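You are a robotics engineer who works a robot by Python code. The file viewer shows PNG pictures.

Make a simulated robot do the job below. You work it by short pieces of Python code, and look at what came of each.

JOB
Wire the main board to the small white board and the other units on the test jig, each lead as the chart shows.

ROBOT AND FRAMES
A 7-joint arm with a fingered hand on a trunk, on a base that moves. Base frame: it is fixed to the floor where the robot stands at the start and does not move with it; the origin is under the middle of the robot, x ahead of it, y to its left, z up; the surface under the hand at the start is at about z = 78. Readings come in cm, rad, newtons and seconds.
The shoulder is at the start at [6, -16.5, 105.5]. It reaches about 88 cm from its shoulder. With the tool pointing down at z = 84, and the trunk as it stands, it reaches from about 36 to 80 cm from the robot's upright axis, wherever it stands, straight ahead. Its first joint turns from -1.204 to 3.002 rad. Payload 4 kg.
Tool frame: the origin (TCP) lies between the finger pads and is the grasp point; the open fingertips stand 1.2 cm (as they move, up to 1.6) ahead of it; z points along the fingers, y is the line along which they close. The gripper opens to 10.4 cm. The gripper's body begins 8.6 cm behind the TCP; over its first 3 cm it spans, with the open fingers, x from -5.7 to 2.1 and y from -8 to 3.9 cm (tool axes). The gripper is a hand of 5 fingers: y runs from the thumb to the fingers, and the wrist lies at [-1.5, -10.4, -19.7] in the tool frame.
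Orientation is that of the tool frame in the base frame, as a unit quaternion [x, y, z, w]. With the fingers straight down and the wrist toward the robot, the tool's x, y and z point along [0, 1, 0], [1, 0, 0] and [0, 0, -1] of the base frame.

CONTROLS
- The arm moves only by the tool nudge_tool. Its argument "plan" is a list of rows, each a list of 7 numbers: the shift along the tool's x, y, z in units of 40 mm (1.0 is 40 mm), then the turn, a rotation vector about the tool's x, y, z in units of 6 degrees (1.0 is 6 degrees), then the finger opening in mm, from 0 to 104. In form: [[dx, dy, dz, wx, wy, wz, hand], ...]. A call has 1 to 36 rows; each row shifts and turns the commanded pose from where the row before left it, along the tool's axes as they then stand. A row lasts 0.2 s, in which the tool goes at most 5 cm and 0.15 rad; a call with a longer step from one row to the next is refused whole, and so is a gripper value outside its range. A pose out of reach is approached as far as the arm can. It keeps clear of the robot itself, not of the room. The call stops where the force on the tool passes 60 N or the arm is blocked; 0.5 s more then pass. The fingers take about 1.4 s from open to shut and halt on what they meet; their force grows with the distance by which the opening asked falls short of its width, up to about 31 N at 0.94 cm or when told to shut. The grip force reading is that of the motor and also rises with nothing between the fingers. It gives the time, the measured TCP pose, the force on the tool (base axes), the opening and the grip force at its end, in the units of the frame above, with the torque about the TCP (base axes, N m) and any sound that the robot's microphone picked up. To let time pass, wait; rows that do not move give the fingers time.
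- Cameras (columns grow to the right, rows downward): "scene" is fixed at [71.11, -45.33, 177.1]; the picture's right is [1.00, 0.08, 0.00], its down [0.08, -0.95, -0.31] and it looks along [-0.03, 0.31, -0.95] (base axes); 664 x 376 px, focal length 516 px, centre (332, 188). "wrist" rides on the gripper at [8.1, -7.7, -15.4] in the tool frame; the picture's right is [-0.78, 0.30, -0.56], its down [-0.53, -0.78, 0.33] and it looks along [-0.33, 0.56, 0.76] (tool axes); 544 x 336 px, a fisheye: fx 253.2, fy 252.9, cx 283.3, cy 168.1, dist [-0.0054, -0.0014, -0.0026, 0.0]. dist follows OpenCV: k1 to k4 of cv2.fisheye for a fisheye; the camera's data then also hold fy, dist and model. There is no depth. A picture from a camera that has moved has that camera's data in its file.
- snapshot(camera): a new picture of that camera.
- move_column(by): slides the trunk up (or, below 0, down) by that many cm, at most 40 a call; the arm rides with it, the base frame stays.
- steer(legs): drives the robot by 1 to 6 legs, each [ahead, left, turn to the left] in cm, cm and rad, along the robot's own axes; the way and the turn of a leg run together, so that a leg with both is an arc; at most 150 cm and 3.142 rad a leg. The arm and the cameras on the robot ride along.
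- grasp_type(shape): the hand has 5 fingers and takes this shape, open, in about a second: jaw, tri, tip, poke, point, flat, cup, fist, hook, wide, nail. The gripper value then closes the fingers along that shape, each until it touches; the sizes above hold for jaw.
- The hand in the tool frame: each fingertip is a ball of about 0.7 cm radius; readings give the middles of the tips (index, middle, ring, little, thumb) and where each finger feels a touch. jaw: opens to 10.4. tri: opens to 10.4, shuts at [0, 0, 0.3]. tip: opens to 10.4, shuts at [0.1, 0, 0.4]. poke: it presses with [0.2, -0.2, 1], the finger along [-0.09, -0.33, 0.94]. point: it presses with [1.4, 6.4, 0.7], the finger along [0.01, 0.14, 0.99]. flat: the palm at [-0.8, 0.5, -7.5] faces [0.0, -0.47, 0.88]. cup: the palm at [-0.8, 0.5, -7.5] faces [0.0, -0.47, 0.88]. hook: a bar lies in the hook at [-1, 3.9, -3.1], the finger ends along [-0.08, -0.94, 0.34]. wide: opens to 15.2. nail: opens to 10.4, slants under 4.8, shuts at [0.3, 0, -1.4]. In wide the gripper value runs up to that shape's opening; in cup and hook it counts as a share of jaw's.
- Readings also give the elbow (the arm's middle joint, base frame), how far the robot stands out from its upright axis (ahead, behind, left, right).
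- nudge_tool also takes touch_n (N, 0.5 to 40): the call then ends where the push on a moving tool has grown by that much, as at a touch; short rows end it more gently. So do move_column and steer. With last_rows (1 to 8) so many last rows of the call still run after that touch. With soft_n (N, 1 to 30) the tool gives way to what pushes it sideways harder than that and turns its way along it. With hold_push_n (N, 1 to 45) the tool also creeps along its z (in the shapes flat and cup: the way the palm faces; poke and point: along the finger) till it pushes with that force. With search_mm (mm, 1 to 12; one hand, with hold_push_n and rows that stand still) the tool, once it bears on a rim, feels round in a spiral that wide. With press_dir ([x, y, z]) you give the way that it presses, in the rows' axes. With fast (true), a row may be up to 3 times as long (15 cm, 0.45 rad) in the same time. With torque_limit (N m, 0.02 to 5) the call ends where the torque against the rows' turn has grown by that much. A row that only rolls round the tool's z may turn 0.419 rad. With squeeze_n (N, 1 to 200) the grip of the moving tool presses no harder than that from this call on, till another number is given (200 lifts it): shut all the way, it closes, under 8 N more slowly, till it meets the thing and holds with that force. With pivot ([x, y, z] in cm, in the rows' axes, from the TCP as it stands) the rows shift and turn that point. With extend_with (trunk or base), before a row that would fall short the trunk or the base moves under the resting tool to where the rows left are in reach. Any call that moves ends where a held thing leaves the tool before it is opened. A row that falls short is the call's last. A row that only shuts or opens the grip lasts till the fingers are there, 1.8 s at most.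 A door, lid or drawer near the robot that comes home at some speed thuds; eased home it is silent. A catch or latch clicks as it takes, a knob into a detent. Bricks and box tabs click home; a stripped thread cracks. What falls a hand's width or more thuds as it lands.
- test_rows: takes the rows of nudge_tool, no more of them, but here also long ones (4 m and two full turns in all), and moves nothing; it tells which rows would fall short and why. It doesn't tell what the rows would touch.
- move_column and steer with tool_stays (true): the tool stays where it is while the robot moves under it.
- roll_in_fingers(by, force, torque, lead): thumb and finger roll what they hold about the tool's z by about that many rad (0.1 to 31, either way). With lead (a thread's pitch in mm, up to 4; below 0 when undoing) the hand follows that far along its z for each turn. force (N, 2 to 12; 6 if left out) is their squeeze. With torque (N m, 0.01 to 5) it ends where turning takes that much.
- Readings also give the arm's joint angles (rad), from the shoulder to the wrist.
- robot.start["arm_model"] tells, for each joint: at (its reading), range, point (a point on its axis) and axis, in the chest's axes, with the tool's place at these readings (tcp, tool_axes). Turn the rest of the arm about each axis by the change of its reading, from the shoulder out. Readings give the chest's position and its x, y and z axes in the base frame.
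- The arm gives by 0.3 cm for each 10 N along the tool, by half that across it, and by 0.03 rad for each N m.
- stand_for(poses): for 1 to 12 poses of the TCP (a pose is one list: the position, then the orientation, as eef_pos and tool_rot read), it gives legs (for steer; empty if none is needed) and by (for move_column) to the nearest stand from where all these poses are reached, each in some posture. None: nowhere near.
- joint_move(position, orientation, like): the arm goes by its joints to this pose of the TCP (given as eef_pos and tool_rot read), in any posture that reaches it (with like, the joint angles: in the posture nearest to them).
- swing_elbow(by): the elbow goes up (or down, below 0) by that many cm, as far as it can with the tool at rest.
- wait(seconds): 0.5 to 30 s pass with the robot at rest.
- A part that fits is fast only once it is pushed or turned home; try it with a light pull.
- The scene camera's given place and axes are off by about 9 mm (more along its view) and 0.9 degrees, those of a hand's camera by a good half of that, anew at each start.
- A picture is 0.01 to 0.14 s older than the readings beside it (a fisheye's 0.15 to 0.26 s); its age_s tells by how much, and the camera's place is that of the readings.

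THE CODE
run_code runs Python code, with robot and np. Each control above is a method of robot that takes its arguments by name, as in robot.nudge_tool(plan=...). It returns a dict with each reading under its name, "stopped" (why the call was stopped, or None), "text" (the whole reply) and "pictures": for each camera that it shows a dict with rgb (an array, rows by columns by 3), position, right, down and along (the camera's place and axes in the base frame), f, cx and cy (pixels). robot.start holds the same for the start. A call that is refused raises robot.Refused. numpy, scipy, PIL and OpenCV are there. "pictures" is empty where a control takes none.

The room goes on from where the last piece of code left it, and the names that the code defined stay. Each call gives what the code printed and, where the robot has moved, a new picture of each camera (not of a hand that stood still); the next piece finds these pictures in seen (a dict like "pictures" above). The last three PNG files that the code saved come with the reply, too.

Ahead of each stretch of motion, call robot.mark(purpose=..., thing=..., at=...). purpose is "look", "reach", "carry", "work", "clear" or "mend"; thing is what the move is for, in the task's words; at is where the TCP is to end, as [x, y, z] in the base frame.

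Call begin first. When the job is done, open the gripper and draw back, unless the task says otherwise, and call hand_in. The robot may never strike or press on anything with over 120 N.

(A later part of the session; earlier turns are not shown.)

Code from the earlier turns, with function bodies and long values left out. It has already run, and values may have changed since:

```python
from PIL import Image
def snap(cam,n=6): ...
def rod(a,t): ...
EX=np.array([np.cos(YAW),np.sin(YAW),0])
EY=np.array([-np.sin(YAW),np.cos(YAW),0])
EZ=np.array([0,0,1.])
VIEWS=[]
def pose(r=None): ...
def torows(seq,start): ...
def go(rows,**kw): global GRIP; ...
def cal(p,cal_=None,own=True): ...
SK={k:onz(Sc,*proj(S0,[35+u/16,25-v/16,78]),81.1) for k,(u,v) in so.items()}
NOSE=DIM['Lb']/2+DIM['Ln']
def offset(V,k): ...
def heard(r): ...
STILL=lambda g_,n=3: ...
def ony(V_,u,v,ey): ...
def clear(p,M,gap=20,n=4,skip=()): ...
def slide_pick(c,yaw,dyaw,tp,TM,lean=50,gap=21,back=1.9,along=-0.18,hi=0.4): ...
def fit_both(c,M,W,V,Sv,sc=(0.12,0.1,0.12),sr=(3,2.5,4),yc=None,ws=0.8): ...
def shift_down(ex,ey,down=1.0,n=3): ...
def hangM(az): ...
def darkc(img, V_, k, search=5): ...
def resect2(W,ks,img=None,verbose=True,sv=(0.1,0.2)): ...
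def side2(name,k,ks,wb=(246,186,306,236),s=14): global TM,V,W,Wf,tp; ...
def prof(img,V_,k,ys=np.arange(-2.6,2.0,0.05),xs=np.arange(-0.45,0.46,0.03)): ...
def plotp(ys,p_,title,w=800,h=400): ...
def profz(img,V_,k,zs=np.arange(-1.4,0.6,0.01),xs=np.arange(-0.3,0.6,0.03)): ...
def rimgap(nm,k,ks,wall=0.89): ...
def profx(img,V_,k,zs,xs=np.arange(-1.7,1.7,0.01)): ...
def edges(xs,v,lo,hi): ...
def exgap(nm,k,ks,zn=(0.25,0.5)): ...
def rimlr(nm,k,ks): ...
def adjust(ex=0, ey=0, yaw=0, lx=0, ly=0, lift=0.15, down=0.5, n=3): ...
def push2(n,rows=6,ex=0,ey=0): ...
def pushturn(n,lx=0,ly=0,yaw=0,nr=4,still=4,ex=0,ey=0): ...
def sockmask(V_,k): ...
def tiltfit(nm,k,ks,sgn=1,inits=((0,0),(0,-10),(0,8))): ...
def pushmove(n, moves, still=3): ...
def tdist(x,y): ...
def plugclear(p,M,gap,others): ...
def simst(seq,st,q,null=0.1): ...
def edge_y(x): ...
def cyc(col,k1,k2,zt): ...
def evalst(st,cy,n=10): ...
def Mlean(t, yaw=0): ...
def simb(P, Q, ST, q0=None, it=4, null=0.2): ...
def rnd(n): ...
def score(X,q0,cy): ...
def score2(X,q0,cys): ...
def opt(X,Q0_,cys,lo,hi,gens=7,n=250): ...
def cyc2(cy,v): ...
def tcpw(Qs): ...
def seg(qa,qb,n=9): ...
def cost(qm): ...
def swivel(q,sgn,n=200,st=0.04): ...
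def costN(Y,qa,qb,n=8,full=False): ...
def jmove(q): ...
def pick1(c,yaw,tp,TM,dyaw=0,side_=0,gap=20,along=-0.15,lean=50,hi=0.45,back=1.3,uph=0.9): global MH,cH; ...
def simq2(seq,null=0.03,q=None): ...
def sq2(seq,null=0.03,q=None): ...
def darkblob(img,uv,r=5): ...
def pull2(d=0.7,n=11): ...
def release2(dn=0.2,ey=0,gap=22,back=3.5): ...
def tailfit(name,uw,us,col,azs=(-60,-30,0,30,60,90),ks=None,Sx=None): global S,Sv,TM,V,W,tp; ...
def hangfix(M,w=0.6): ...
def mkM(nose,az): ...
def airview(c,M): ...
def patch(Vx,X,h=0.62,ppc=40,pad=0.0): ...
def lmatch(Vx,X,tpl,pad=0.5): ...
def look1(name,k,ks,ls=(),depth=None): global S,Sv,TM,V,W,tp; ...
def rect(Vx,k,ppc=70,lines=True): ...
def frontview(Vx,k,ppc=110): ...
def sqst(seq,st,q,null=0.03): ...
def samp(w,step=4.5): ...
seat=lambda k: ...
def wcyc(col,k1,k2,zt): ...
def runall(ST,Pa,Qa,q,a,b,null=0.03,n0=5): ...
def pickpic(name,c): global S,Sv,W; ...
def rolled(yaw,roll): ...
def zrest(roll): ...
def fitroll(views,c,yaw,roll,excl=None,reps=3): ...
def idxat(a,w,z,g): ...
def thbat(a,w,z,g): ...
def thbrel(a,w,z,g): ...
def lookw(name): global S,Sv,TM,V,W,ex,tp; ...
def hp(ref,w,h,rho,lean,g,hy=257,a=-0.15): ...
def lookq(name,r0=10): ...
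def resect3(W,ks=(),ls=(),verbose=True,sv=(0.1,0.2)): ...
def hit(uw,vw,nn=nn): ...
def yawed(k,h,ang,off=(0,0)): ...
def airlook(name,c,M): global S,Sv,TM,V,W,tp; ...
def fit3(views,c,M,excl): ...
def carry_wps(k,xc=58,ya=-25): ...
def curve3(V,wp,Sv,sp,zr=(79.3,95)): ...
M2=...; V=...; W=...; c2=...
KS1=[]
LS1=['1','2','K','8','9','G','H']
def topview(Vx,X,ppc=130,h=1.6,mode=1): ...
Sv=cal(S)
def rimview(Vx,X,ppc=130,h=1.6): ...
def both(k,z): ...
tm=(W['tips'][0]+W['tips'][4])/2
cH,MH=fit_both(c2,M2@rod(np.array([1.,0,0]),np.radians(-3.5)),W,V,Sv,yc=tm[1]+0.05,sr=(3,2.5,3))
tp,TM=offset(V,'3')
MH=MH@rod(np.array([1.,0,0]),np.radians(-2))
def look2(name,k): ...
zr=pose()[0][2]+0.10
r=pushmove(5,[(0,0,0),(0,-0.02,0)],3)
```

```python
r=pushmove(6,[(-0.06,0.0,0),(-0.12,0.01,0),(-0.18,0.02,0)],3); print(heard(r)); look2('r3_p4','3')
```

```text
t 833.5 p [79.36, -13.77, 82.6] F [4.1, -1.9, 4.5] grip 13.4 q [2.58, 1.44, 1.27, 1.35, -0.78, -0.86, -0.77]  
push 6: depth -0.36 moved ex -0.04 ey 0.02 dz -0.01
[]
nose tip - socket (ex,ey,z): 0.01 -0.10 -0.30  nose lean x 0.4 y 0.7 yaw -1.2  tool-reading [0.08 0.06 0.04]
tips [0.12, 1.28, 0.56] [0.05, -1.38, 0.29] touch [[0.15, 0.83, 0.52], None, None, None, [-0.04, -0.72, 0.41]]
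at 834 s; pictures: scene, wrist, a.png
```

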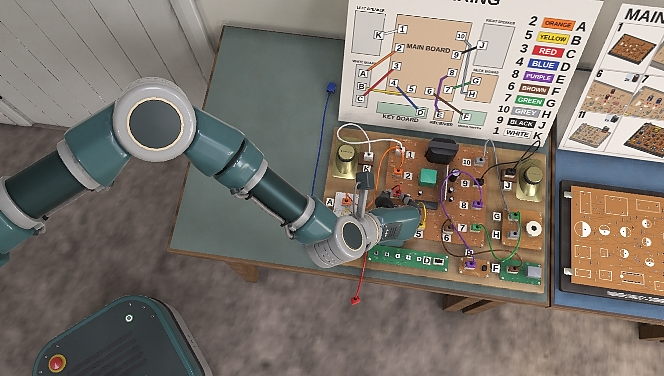

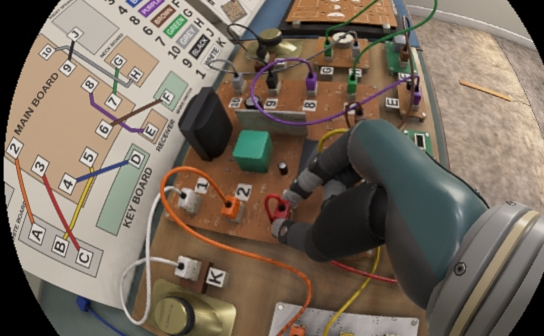

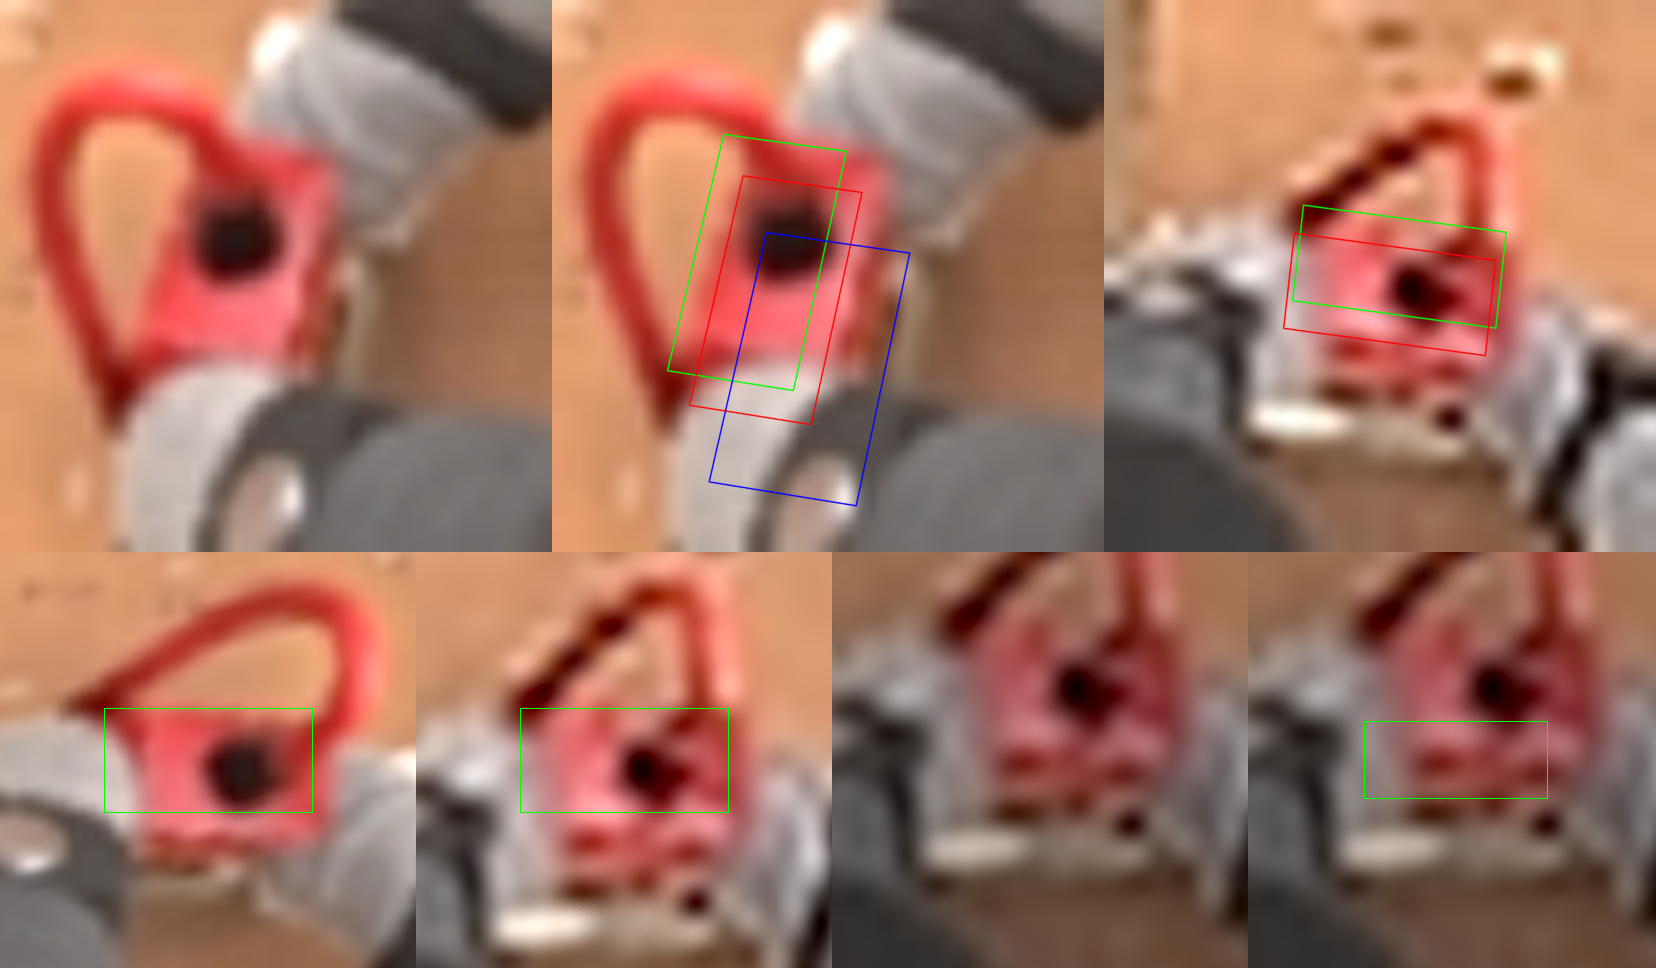

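```python
r=pushmove(1.5,[(0.05,0.02,0),(0.10,0.04,0),(0.14,0.05,0)],4); print(heard(r)); look2('r3_p5','3')
```

```text
t 835.2 p [79.44, -13.58, 82.81] F [2.1, -0.8, 1.0] grip 12.8 q [2.58, 1.43, 1.27, 1.36, -0.79, -0.86, -0.77]  
push 1.5: depth -0.15 moved ex 0.07 ey 0.19 dz 0.21
[]
nose tip - socket (ex,ey,z): -0.01 -0.05 -0.16  nose lean x 0.0 y 0.4 yaw -1.1  tool-reading [ 0.   -0.06 -0.03]
tips [0.12, 1.28, 0.56] [-0.05, -1.32, 0.34] touch [[0.11, 0.78, 0.56], None, None, None, [0.05, -0.79, 0.28]]
at 835 s; pictures: scene, wrist, a.png
```

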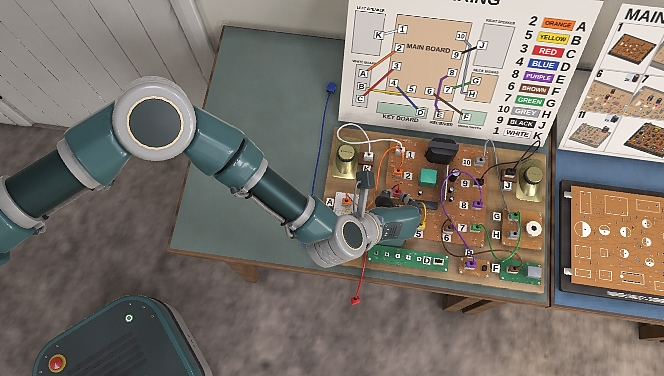

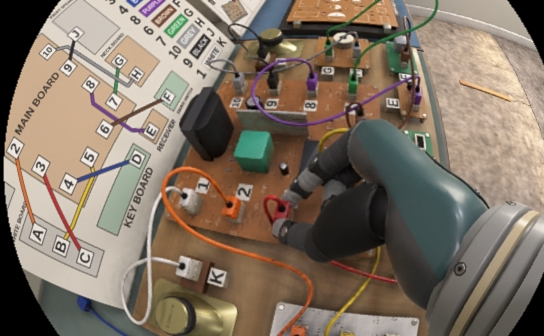

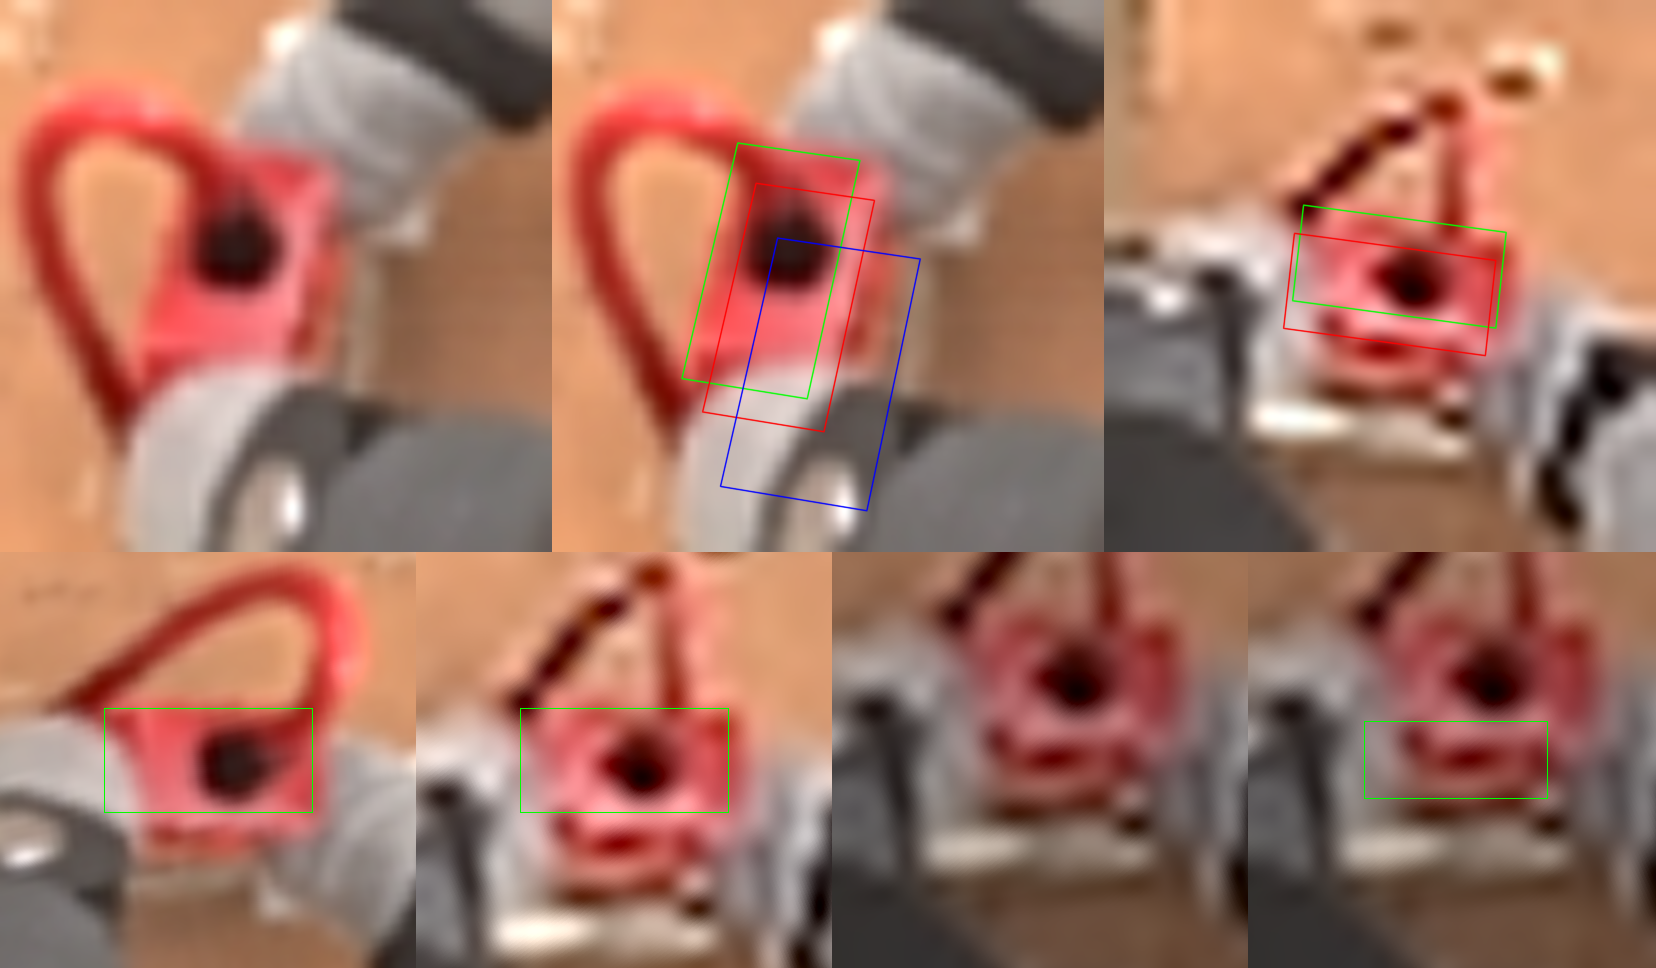

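```python
def pushturn(n,ex=0,ey=0,yaw=0,lx=0,ly=0,N=4,still=3):
    p0,M0=pose(); N_=p0+M0@(cH+MH[:,0]*NOSE); seq=[]
    for t in np.arange(1,N+1)/N:
        Q=rod(EZ,np.radians(yaw*t))@rod(EX,np.radians(ly*t))@rod(EY,-np.radians(lx*t)); seq.append((N_+Q@(p0-N_)+(EX*ex+EY*ey)*t,Q@M0,0))
    r=go(torows(seq,(p0,M0))+STILL(0,still),hold_push_n=n,press_dir=[float(v) for v in M0.T@(-EZ)]); d=pose()[0]-p0; print('push %g: depth %.2f moved ex %.2f ey %.2f dz %.2f'%(n,pose()[0][2]-zr,d@EX,d@EY,d[2])); return r
MH=MH@rod(np.array([0,0,1.]),np.radians(-5)); cH=cH+np.array([0,0.08,0]); offset(V,'3')
r=pushturn(3,ex=0.07,lx=5,N=4,still=3); print(heard(r)); look2('r3_p6','3')
```

```text
nose tip - socket (ex,ey,z): -0.05 -0.05 -0.17  nose lean x -4.9 y 0.5 yaw -1.0  tool-reading [ 0.   -0.06 -0.03]
t 836.7 p [79.23, -13.7, 82.74] F [2.8, -1.6, 3.5] grip 13.4 q [2.58, 1.42, 1.31, 1.41, -0.65, -0.85, -0.95]  
push 3: depth -0.22 moved ex -0.20 ey -0.13 dz -0.07
[]
nose tip - socket (ex,ey,z): -0.01 -0.03 -0.19  nose lean x 0.3 y 1.1 yaw -1.1  tool-reading [0.08 0.06 0.02]
tips [0.08, 1.19, 0.52] [0.01, -1.29, 0.3] touch [[0.11, 0.79, 0.55], None, None, None, [0.0, -0.79, 0.37]]
at 837 s; pictures: scene, wrist, a.png
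```

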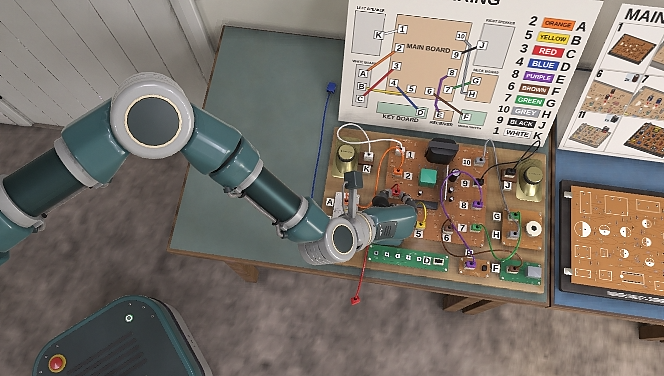

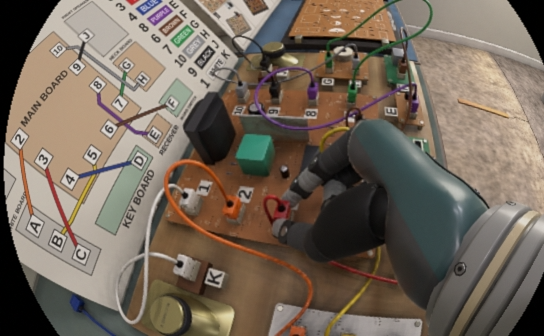

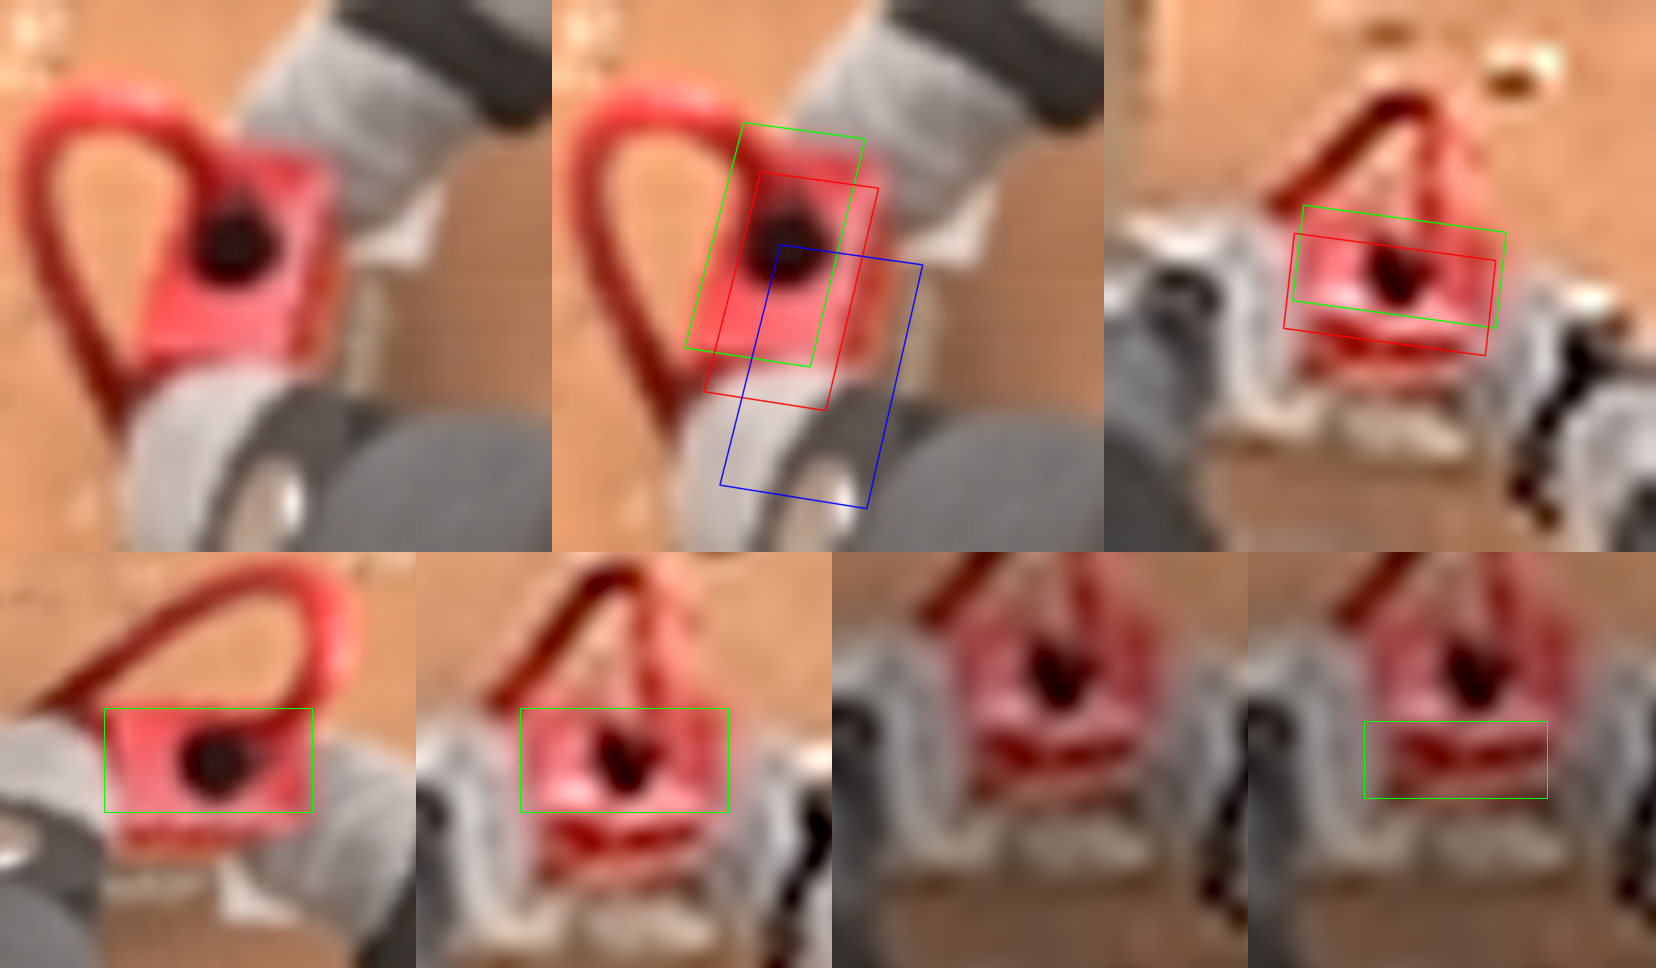

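```python
r=pushmove(5,[(0.06,-0.01,0),(0.12,-0.03,0),(0.18,-0.04,0),(0.22,-0.04,0)],3); print(heard(r)); look2('r3_p7','3')
```

```text
t 838.3 p [79.43, -13.62, 82.67] F [-0.9, -0.9, 4.9] grip 12.8 q [2.58, 1.43, 1.31, 1.39, -0.65, -0.85, -0.94]  
push 5: depth -0.29 moved ex 0.20 ey 0.09 dz -0.07
[]
nose tip - socket (ex,ey,z): 0.12 -0.00 -0.27  nose lean x 0.1 y 1.1 yaw -1.0  tool-reading [0.02 0.01 0.01]
tips [0.08, 1.19, 0.52] [-0.07, -1.37, 0.27] touch [[0.08, 0.78, 0.49], None, None, None, [0.03, -0.92, 0.39]]
at 838 s; pictures: scene, wrist, a.png
```

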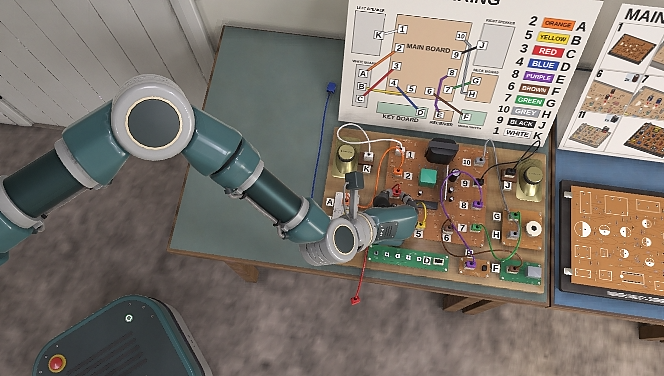

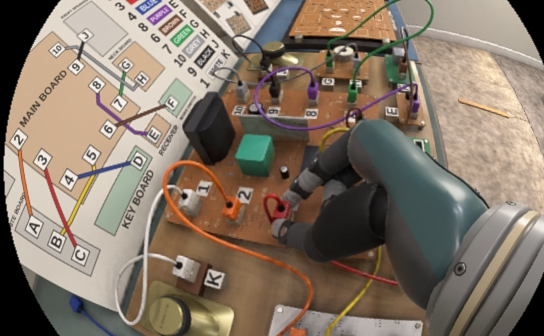

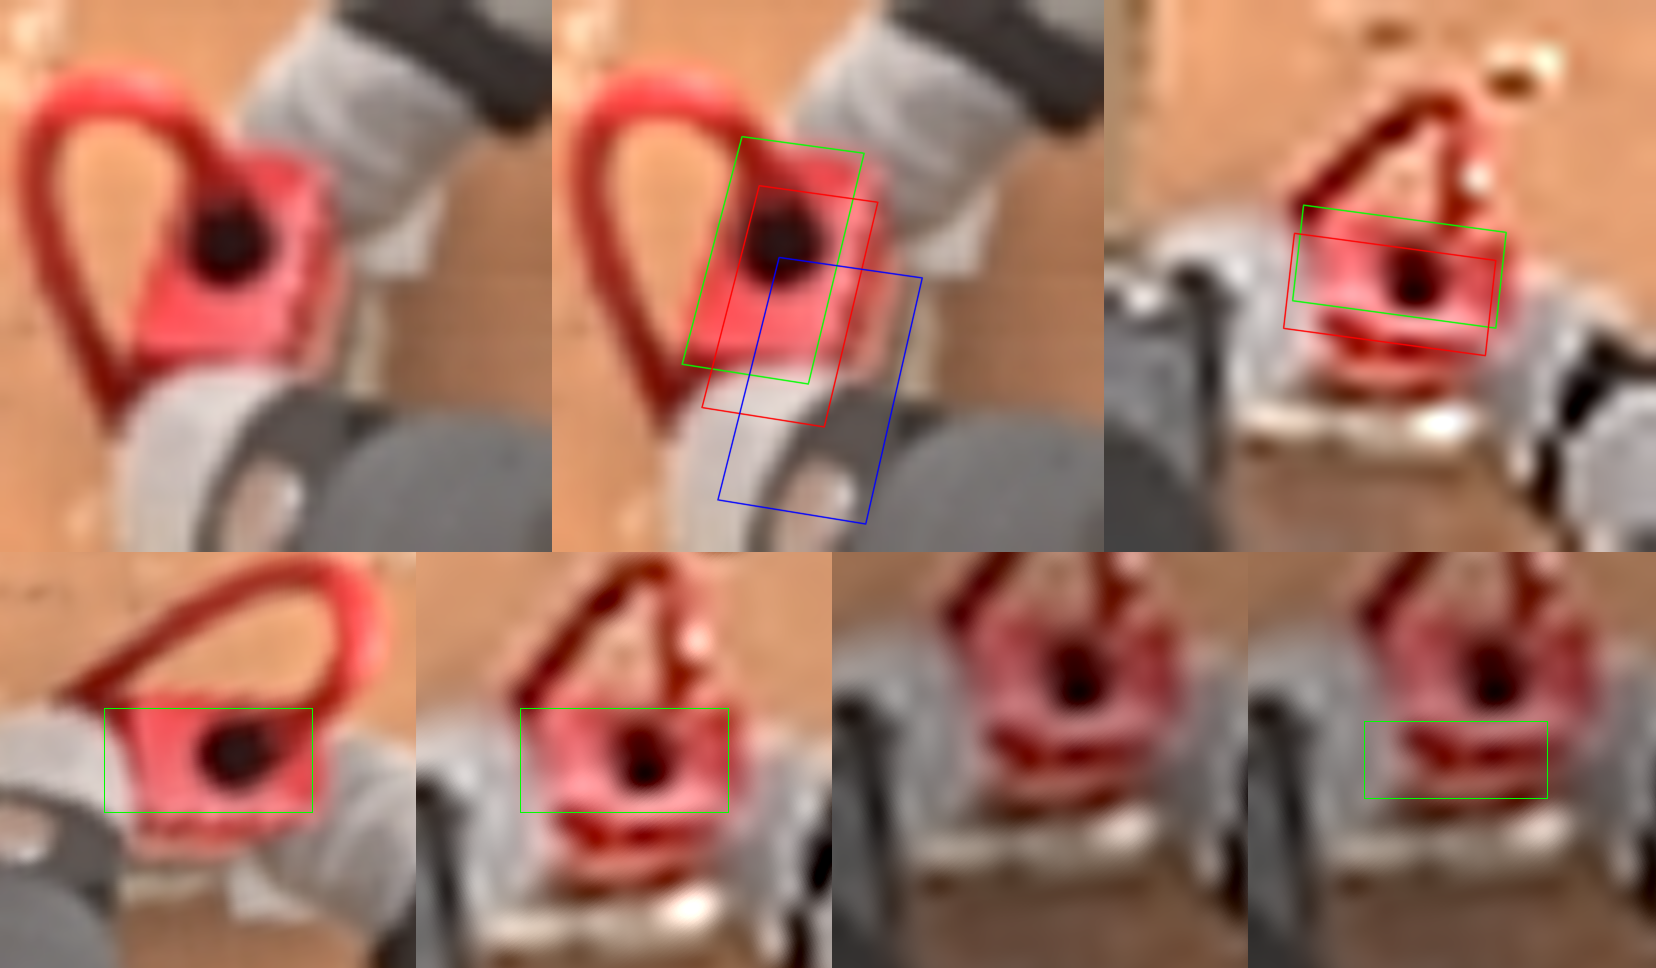

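```python
r=pushturn(9,ex=0.0,ey=-0.05,lx=1.5,N=2,still=3); print(heard(r)); look2('r3_p8','3')
```

```text
t 839.7 p [79.57, -13.72, 82.35] F [-0.6, -0.4, 8.0] grip 12.9 q [2.58, 1.43, 1.32, 1.4, -0.61, -0.85, -0.99]  
push 9: depth -0.61 moved ex 0.15 ey -0.09 dz -0.32
[]
nose tip - socket (ex,ey,z): 0.17 -0.07 -0.38  nose lean x 1.4 y 1.2 yaw -0.9  tool-reading [-0.11  0.04  0.22]
tips [0.08, 1.19, 0.52] [0.1, -1.42, 0.23] touch [[0.09, 0.73, 0.56], None, None, None, [0.08, -0.91, 0.36]]
at 840 s; pictures: scene, wrist, a.png
```

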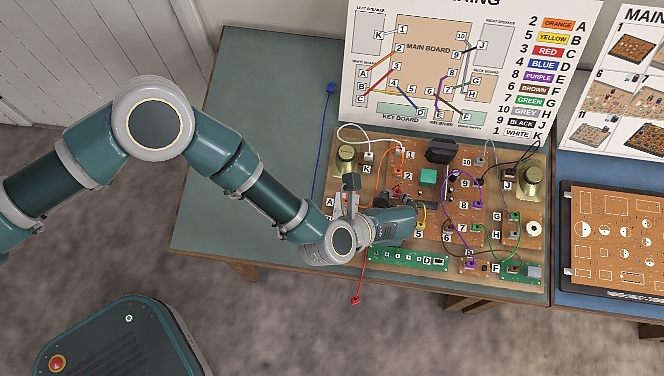

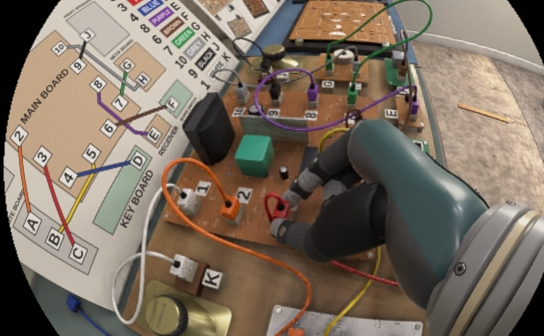

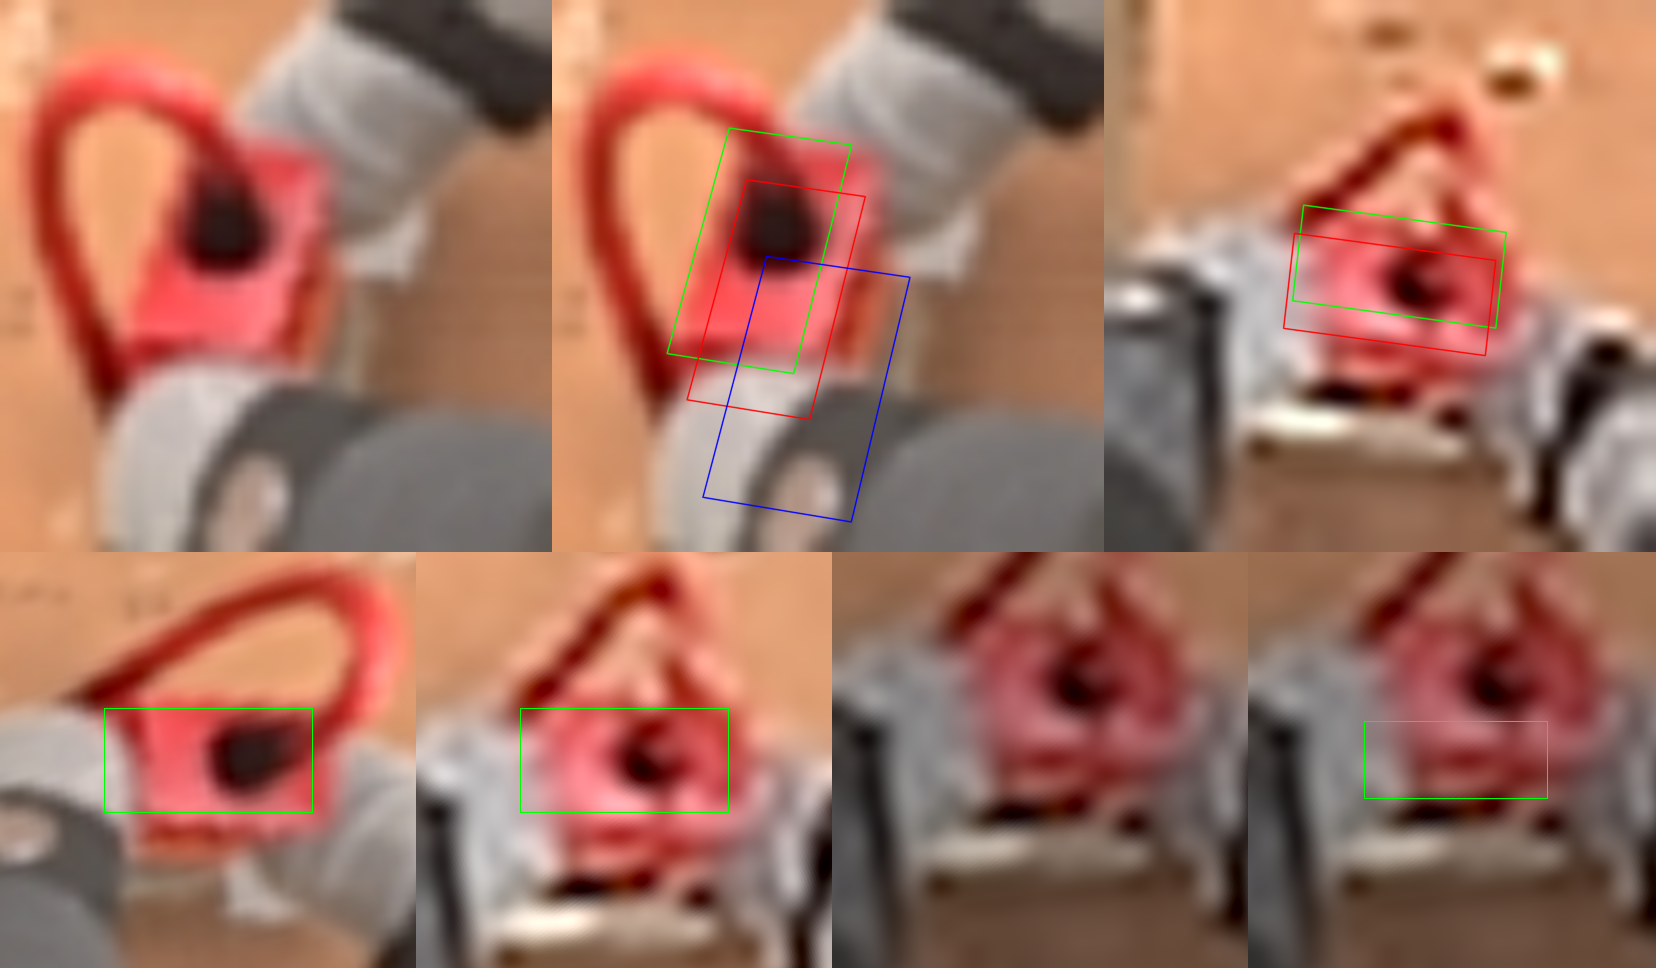

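```python
out=[]
for nm in ['S0','Sc','S1','Sx','Stail','S2']:
    X=globals()[nm]
    try: Xv=cal(X) if nm not in('Sc',) else X
    except Exception as e: print(nm,e); continue
    out.append(rimview(Xv,SK['3'],ppc=85))
S=snap('scene',20); Sv=cal(S); out.append(rimview(Sv,SK['3'],ppc=85))
Wx=[w for w in VIEWS if w['name']=='y5_pull'][-1]; Vx=resect3(Wx,['3','4'],['1','2','3','4','K','7','G','H','8','9']); Vx['rgb']=Wx['rgb']; V['rgb']=W['rgb']
o2=[rimview(Vx,SK['3'],ppc=85),rimview(V,SK['3'],ppc=85)]
for nm in ('r3_hover','r3_low','r3_a6','r3_p6','r3_p7'):
    Wx=[w for w in VIEWS if w['name']==nm][-1]; Vx=resect3(Wx,[],LS1,verbose=False); Vx['rgb']=Wx['rgb']; o2.append(rimview(Vx,SK['3'],ppc=85))
Image.fromarray(np.vstack([np.hstack(out),np.hstack(o2)])).save('a.png')
```

```text
resect3  3(-0.95) 4(-0.96) L1(0.99) L2(0.99) L3(0.98) L4(0.70) LK(0.85) L7(0.34) LG(0.90) LH(0.79) L8(0.96) L9(0.94) res [0.2 0.2 0.  0.1 0.1 0.2 0.1 0.1 0.1]
at 840 s; pictures: a.png
```

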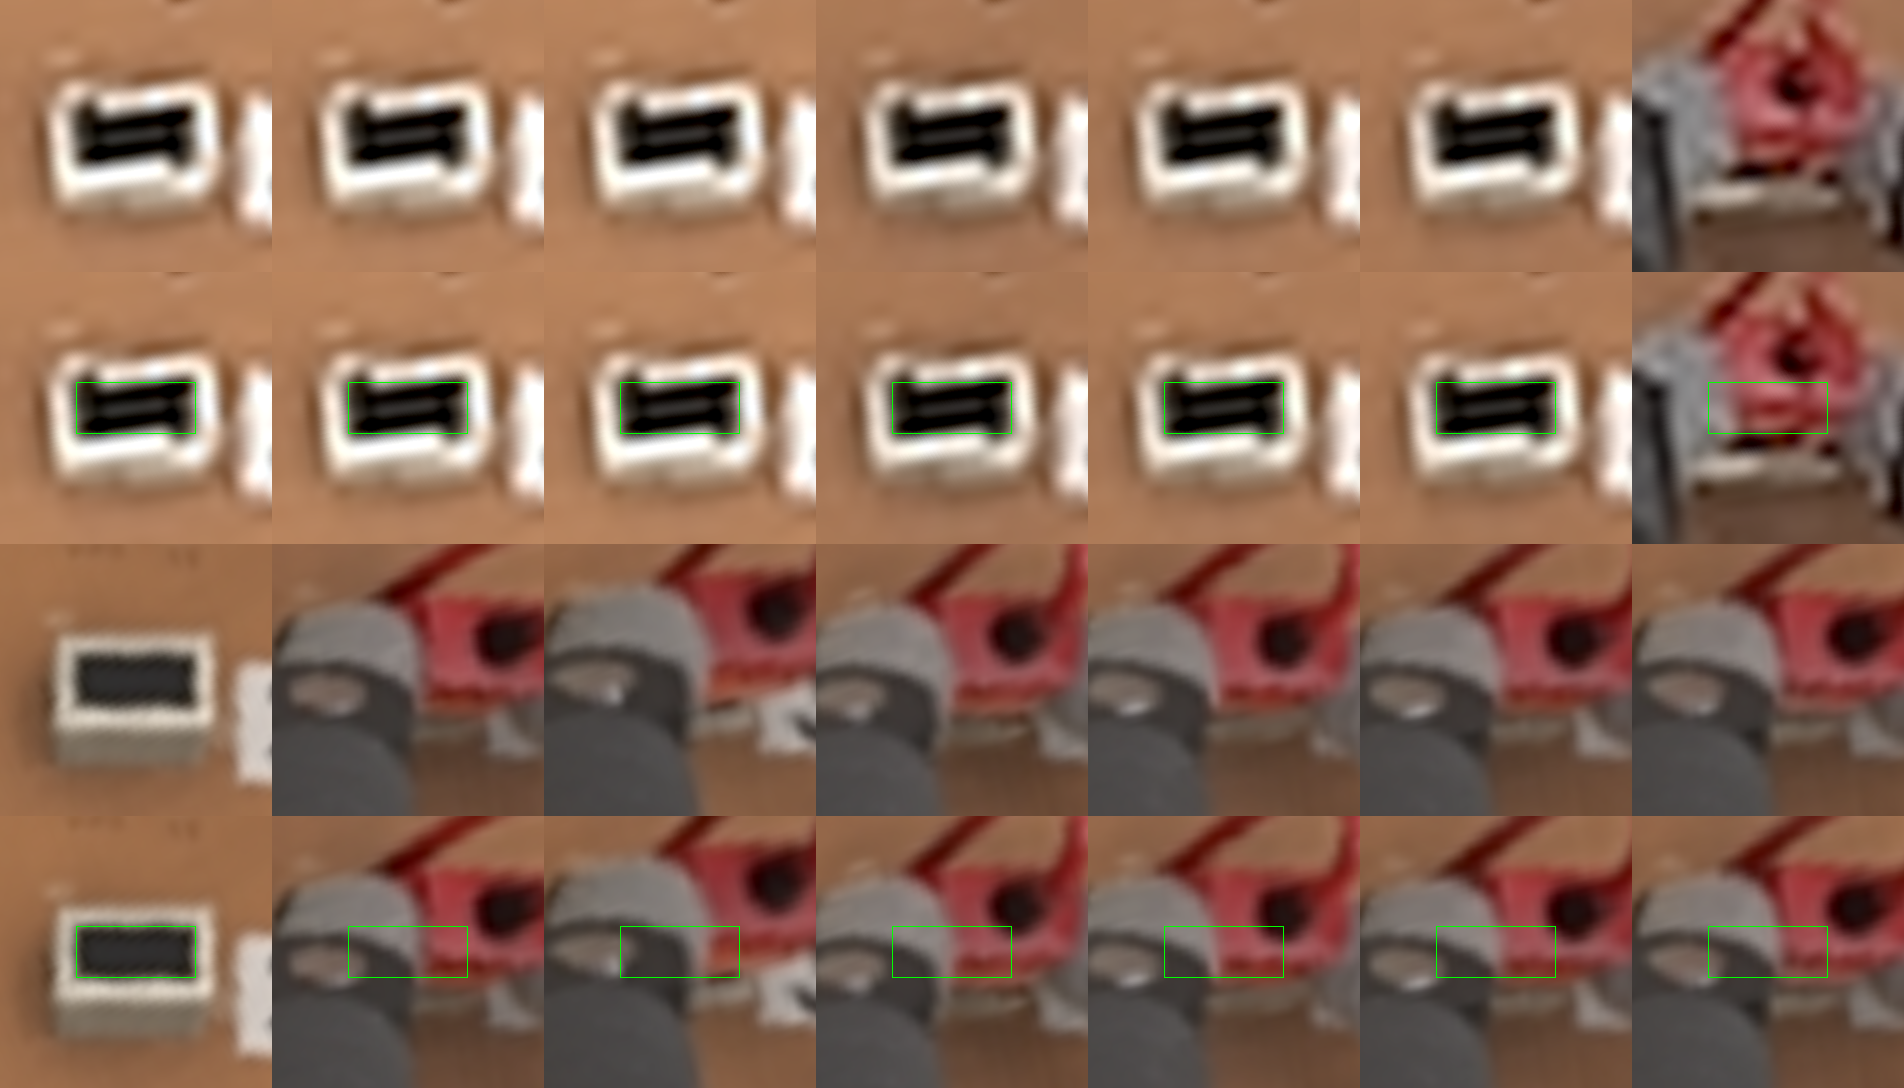

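```python
r=pushmove(2.5,[(0,0,0),(0.01,0,0)],5); print(heard(r)); look2('r3_p9','3')
```

```text
t 841.6 p [79.46, -13.84, 82.61] F [0.1, -0.4, 2.2] grip 8.7 q [2.58, 1.43, 1.32, 1.4, -0.61, -0.85, -0.98]  
push 2.5: depth -0.35 moved ex -0.10 ey -0.13 dz 0.26
[]
nose tip - socket (ex,ey,z): 0.18 -0.11 -0.39  nose lean x 1.3 y 1.1 yaw -1.0  tool-reading [ 0.    0.12 -0.05]
tips [0.08, 1.19, 0.52] [0.01, -1.47, 0.31] touch [[0.09, 0.71, 0.53], None, None, None, [0.08, -0.97, 0.36]]
at 842 s; pictures: scene, wrist, a.png
```

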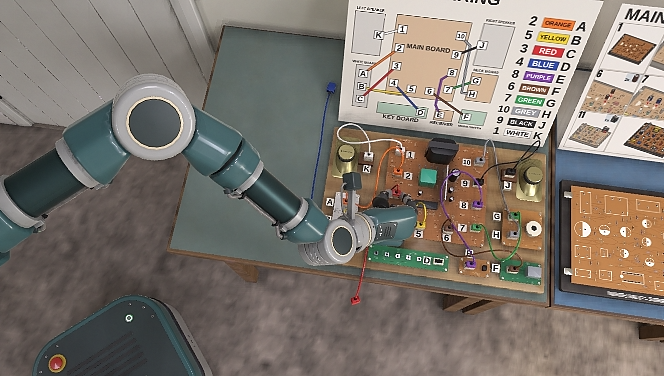

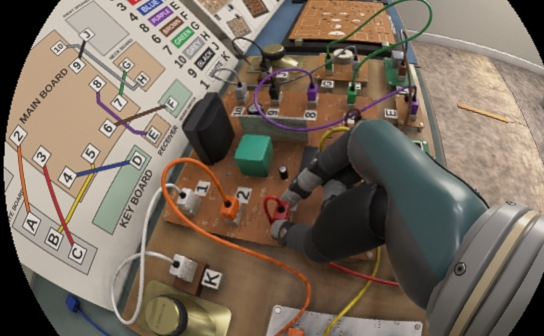

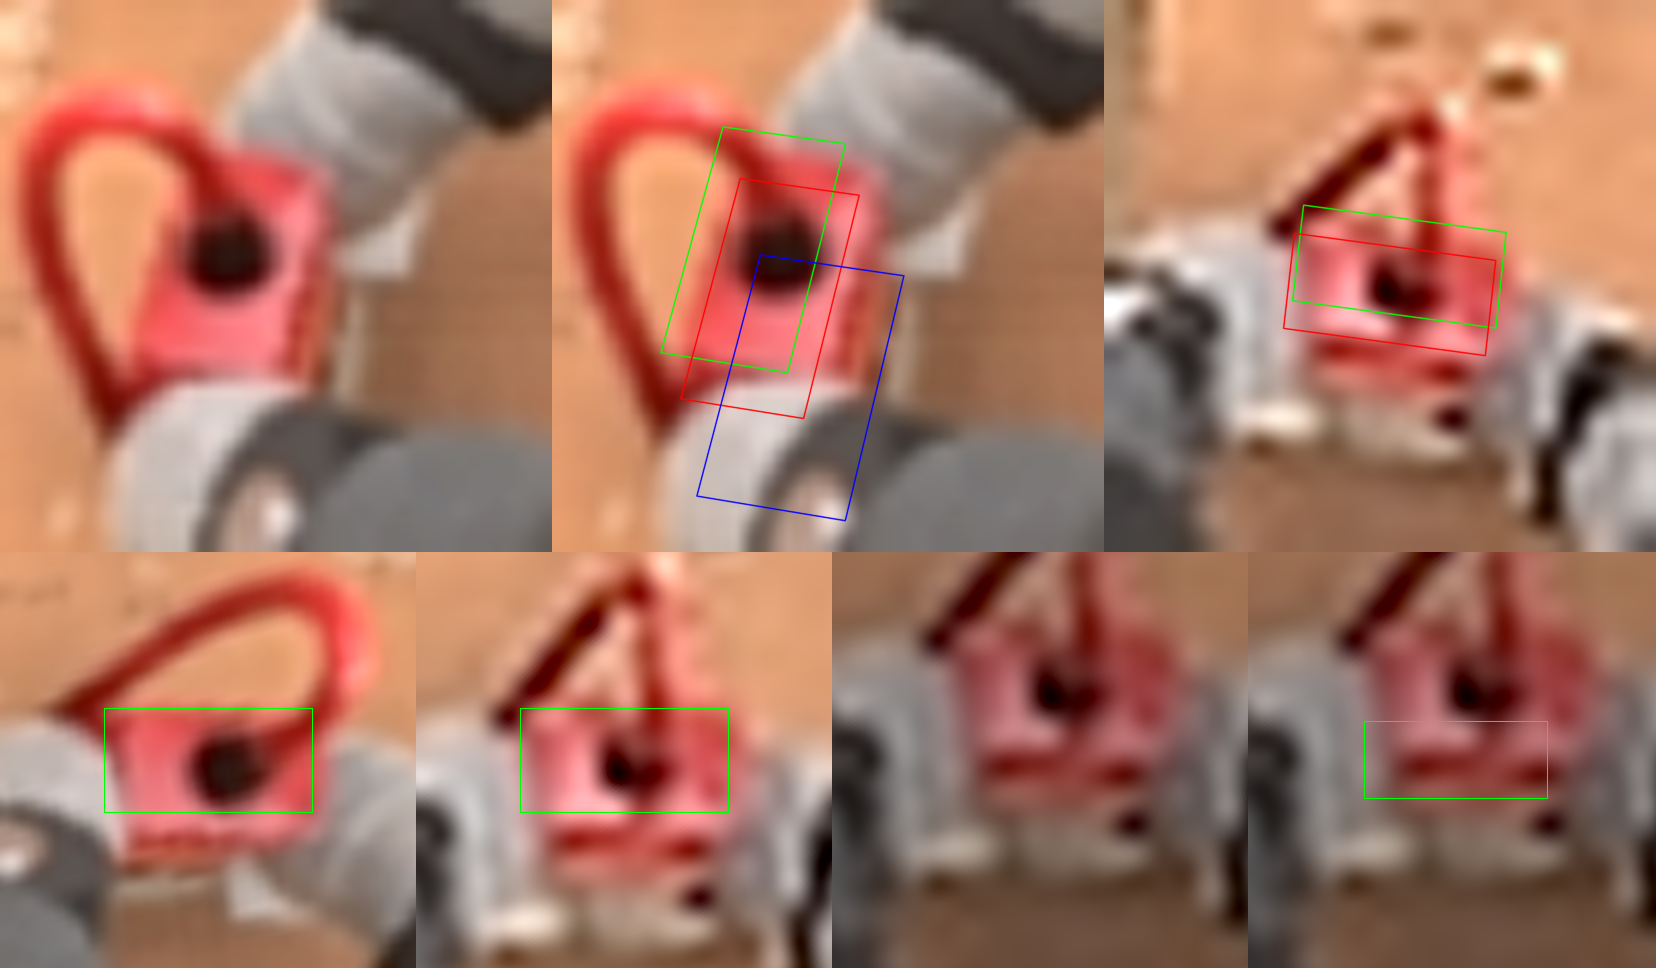

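```python
r=pushmove(12,[(-0.05,0.01,0),(-0.10,0.02,0)],5); print(heard(r)); look2('r3_p10','3')
```

```text
t 843.4 p [79.28, -13.9, 81.94] F [-2.5, -3.9, 9.5] grip 12.7 q [2.59, 1.44, 1.33, 1.39, -0.6, -0.84, -1.0]  
push 12: depth -1.02 moved ex -0.18 ey -0.07 dz -0.67
[]
nose tip - socket (ex,ey,z): 0.11 -0.20 -0.95  nose lean x 1.5 y 1.0 yaw -1.1  tool-reading [0.1  0.09 0.06]
tips [0.54, 1.01, 0.52] [0.26, -1.47, 0.42] touch [[0.62, 0.59, 0.46], None, None, None, [0.22, -1.04, 0.48]]
at 844 s; pictures: scene, wrist, a.png
```

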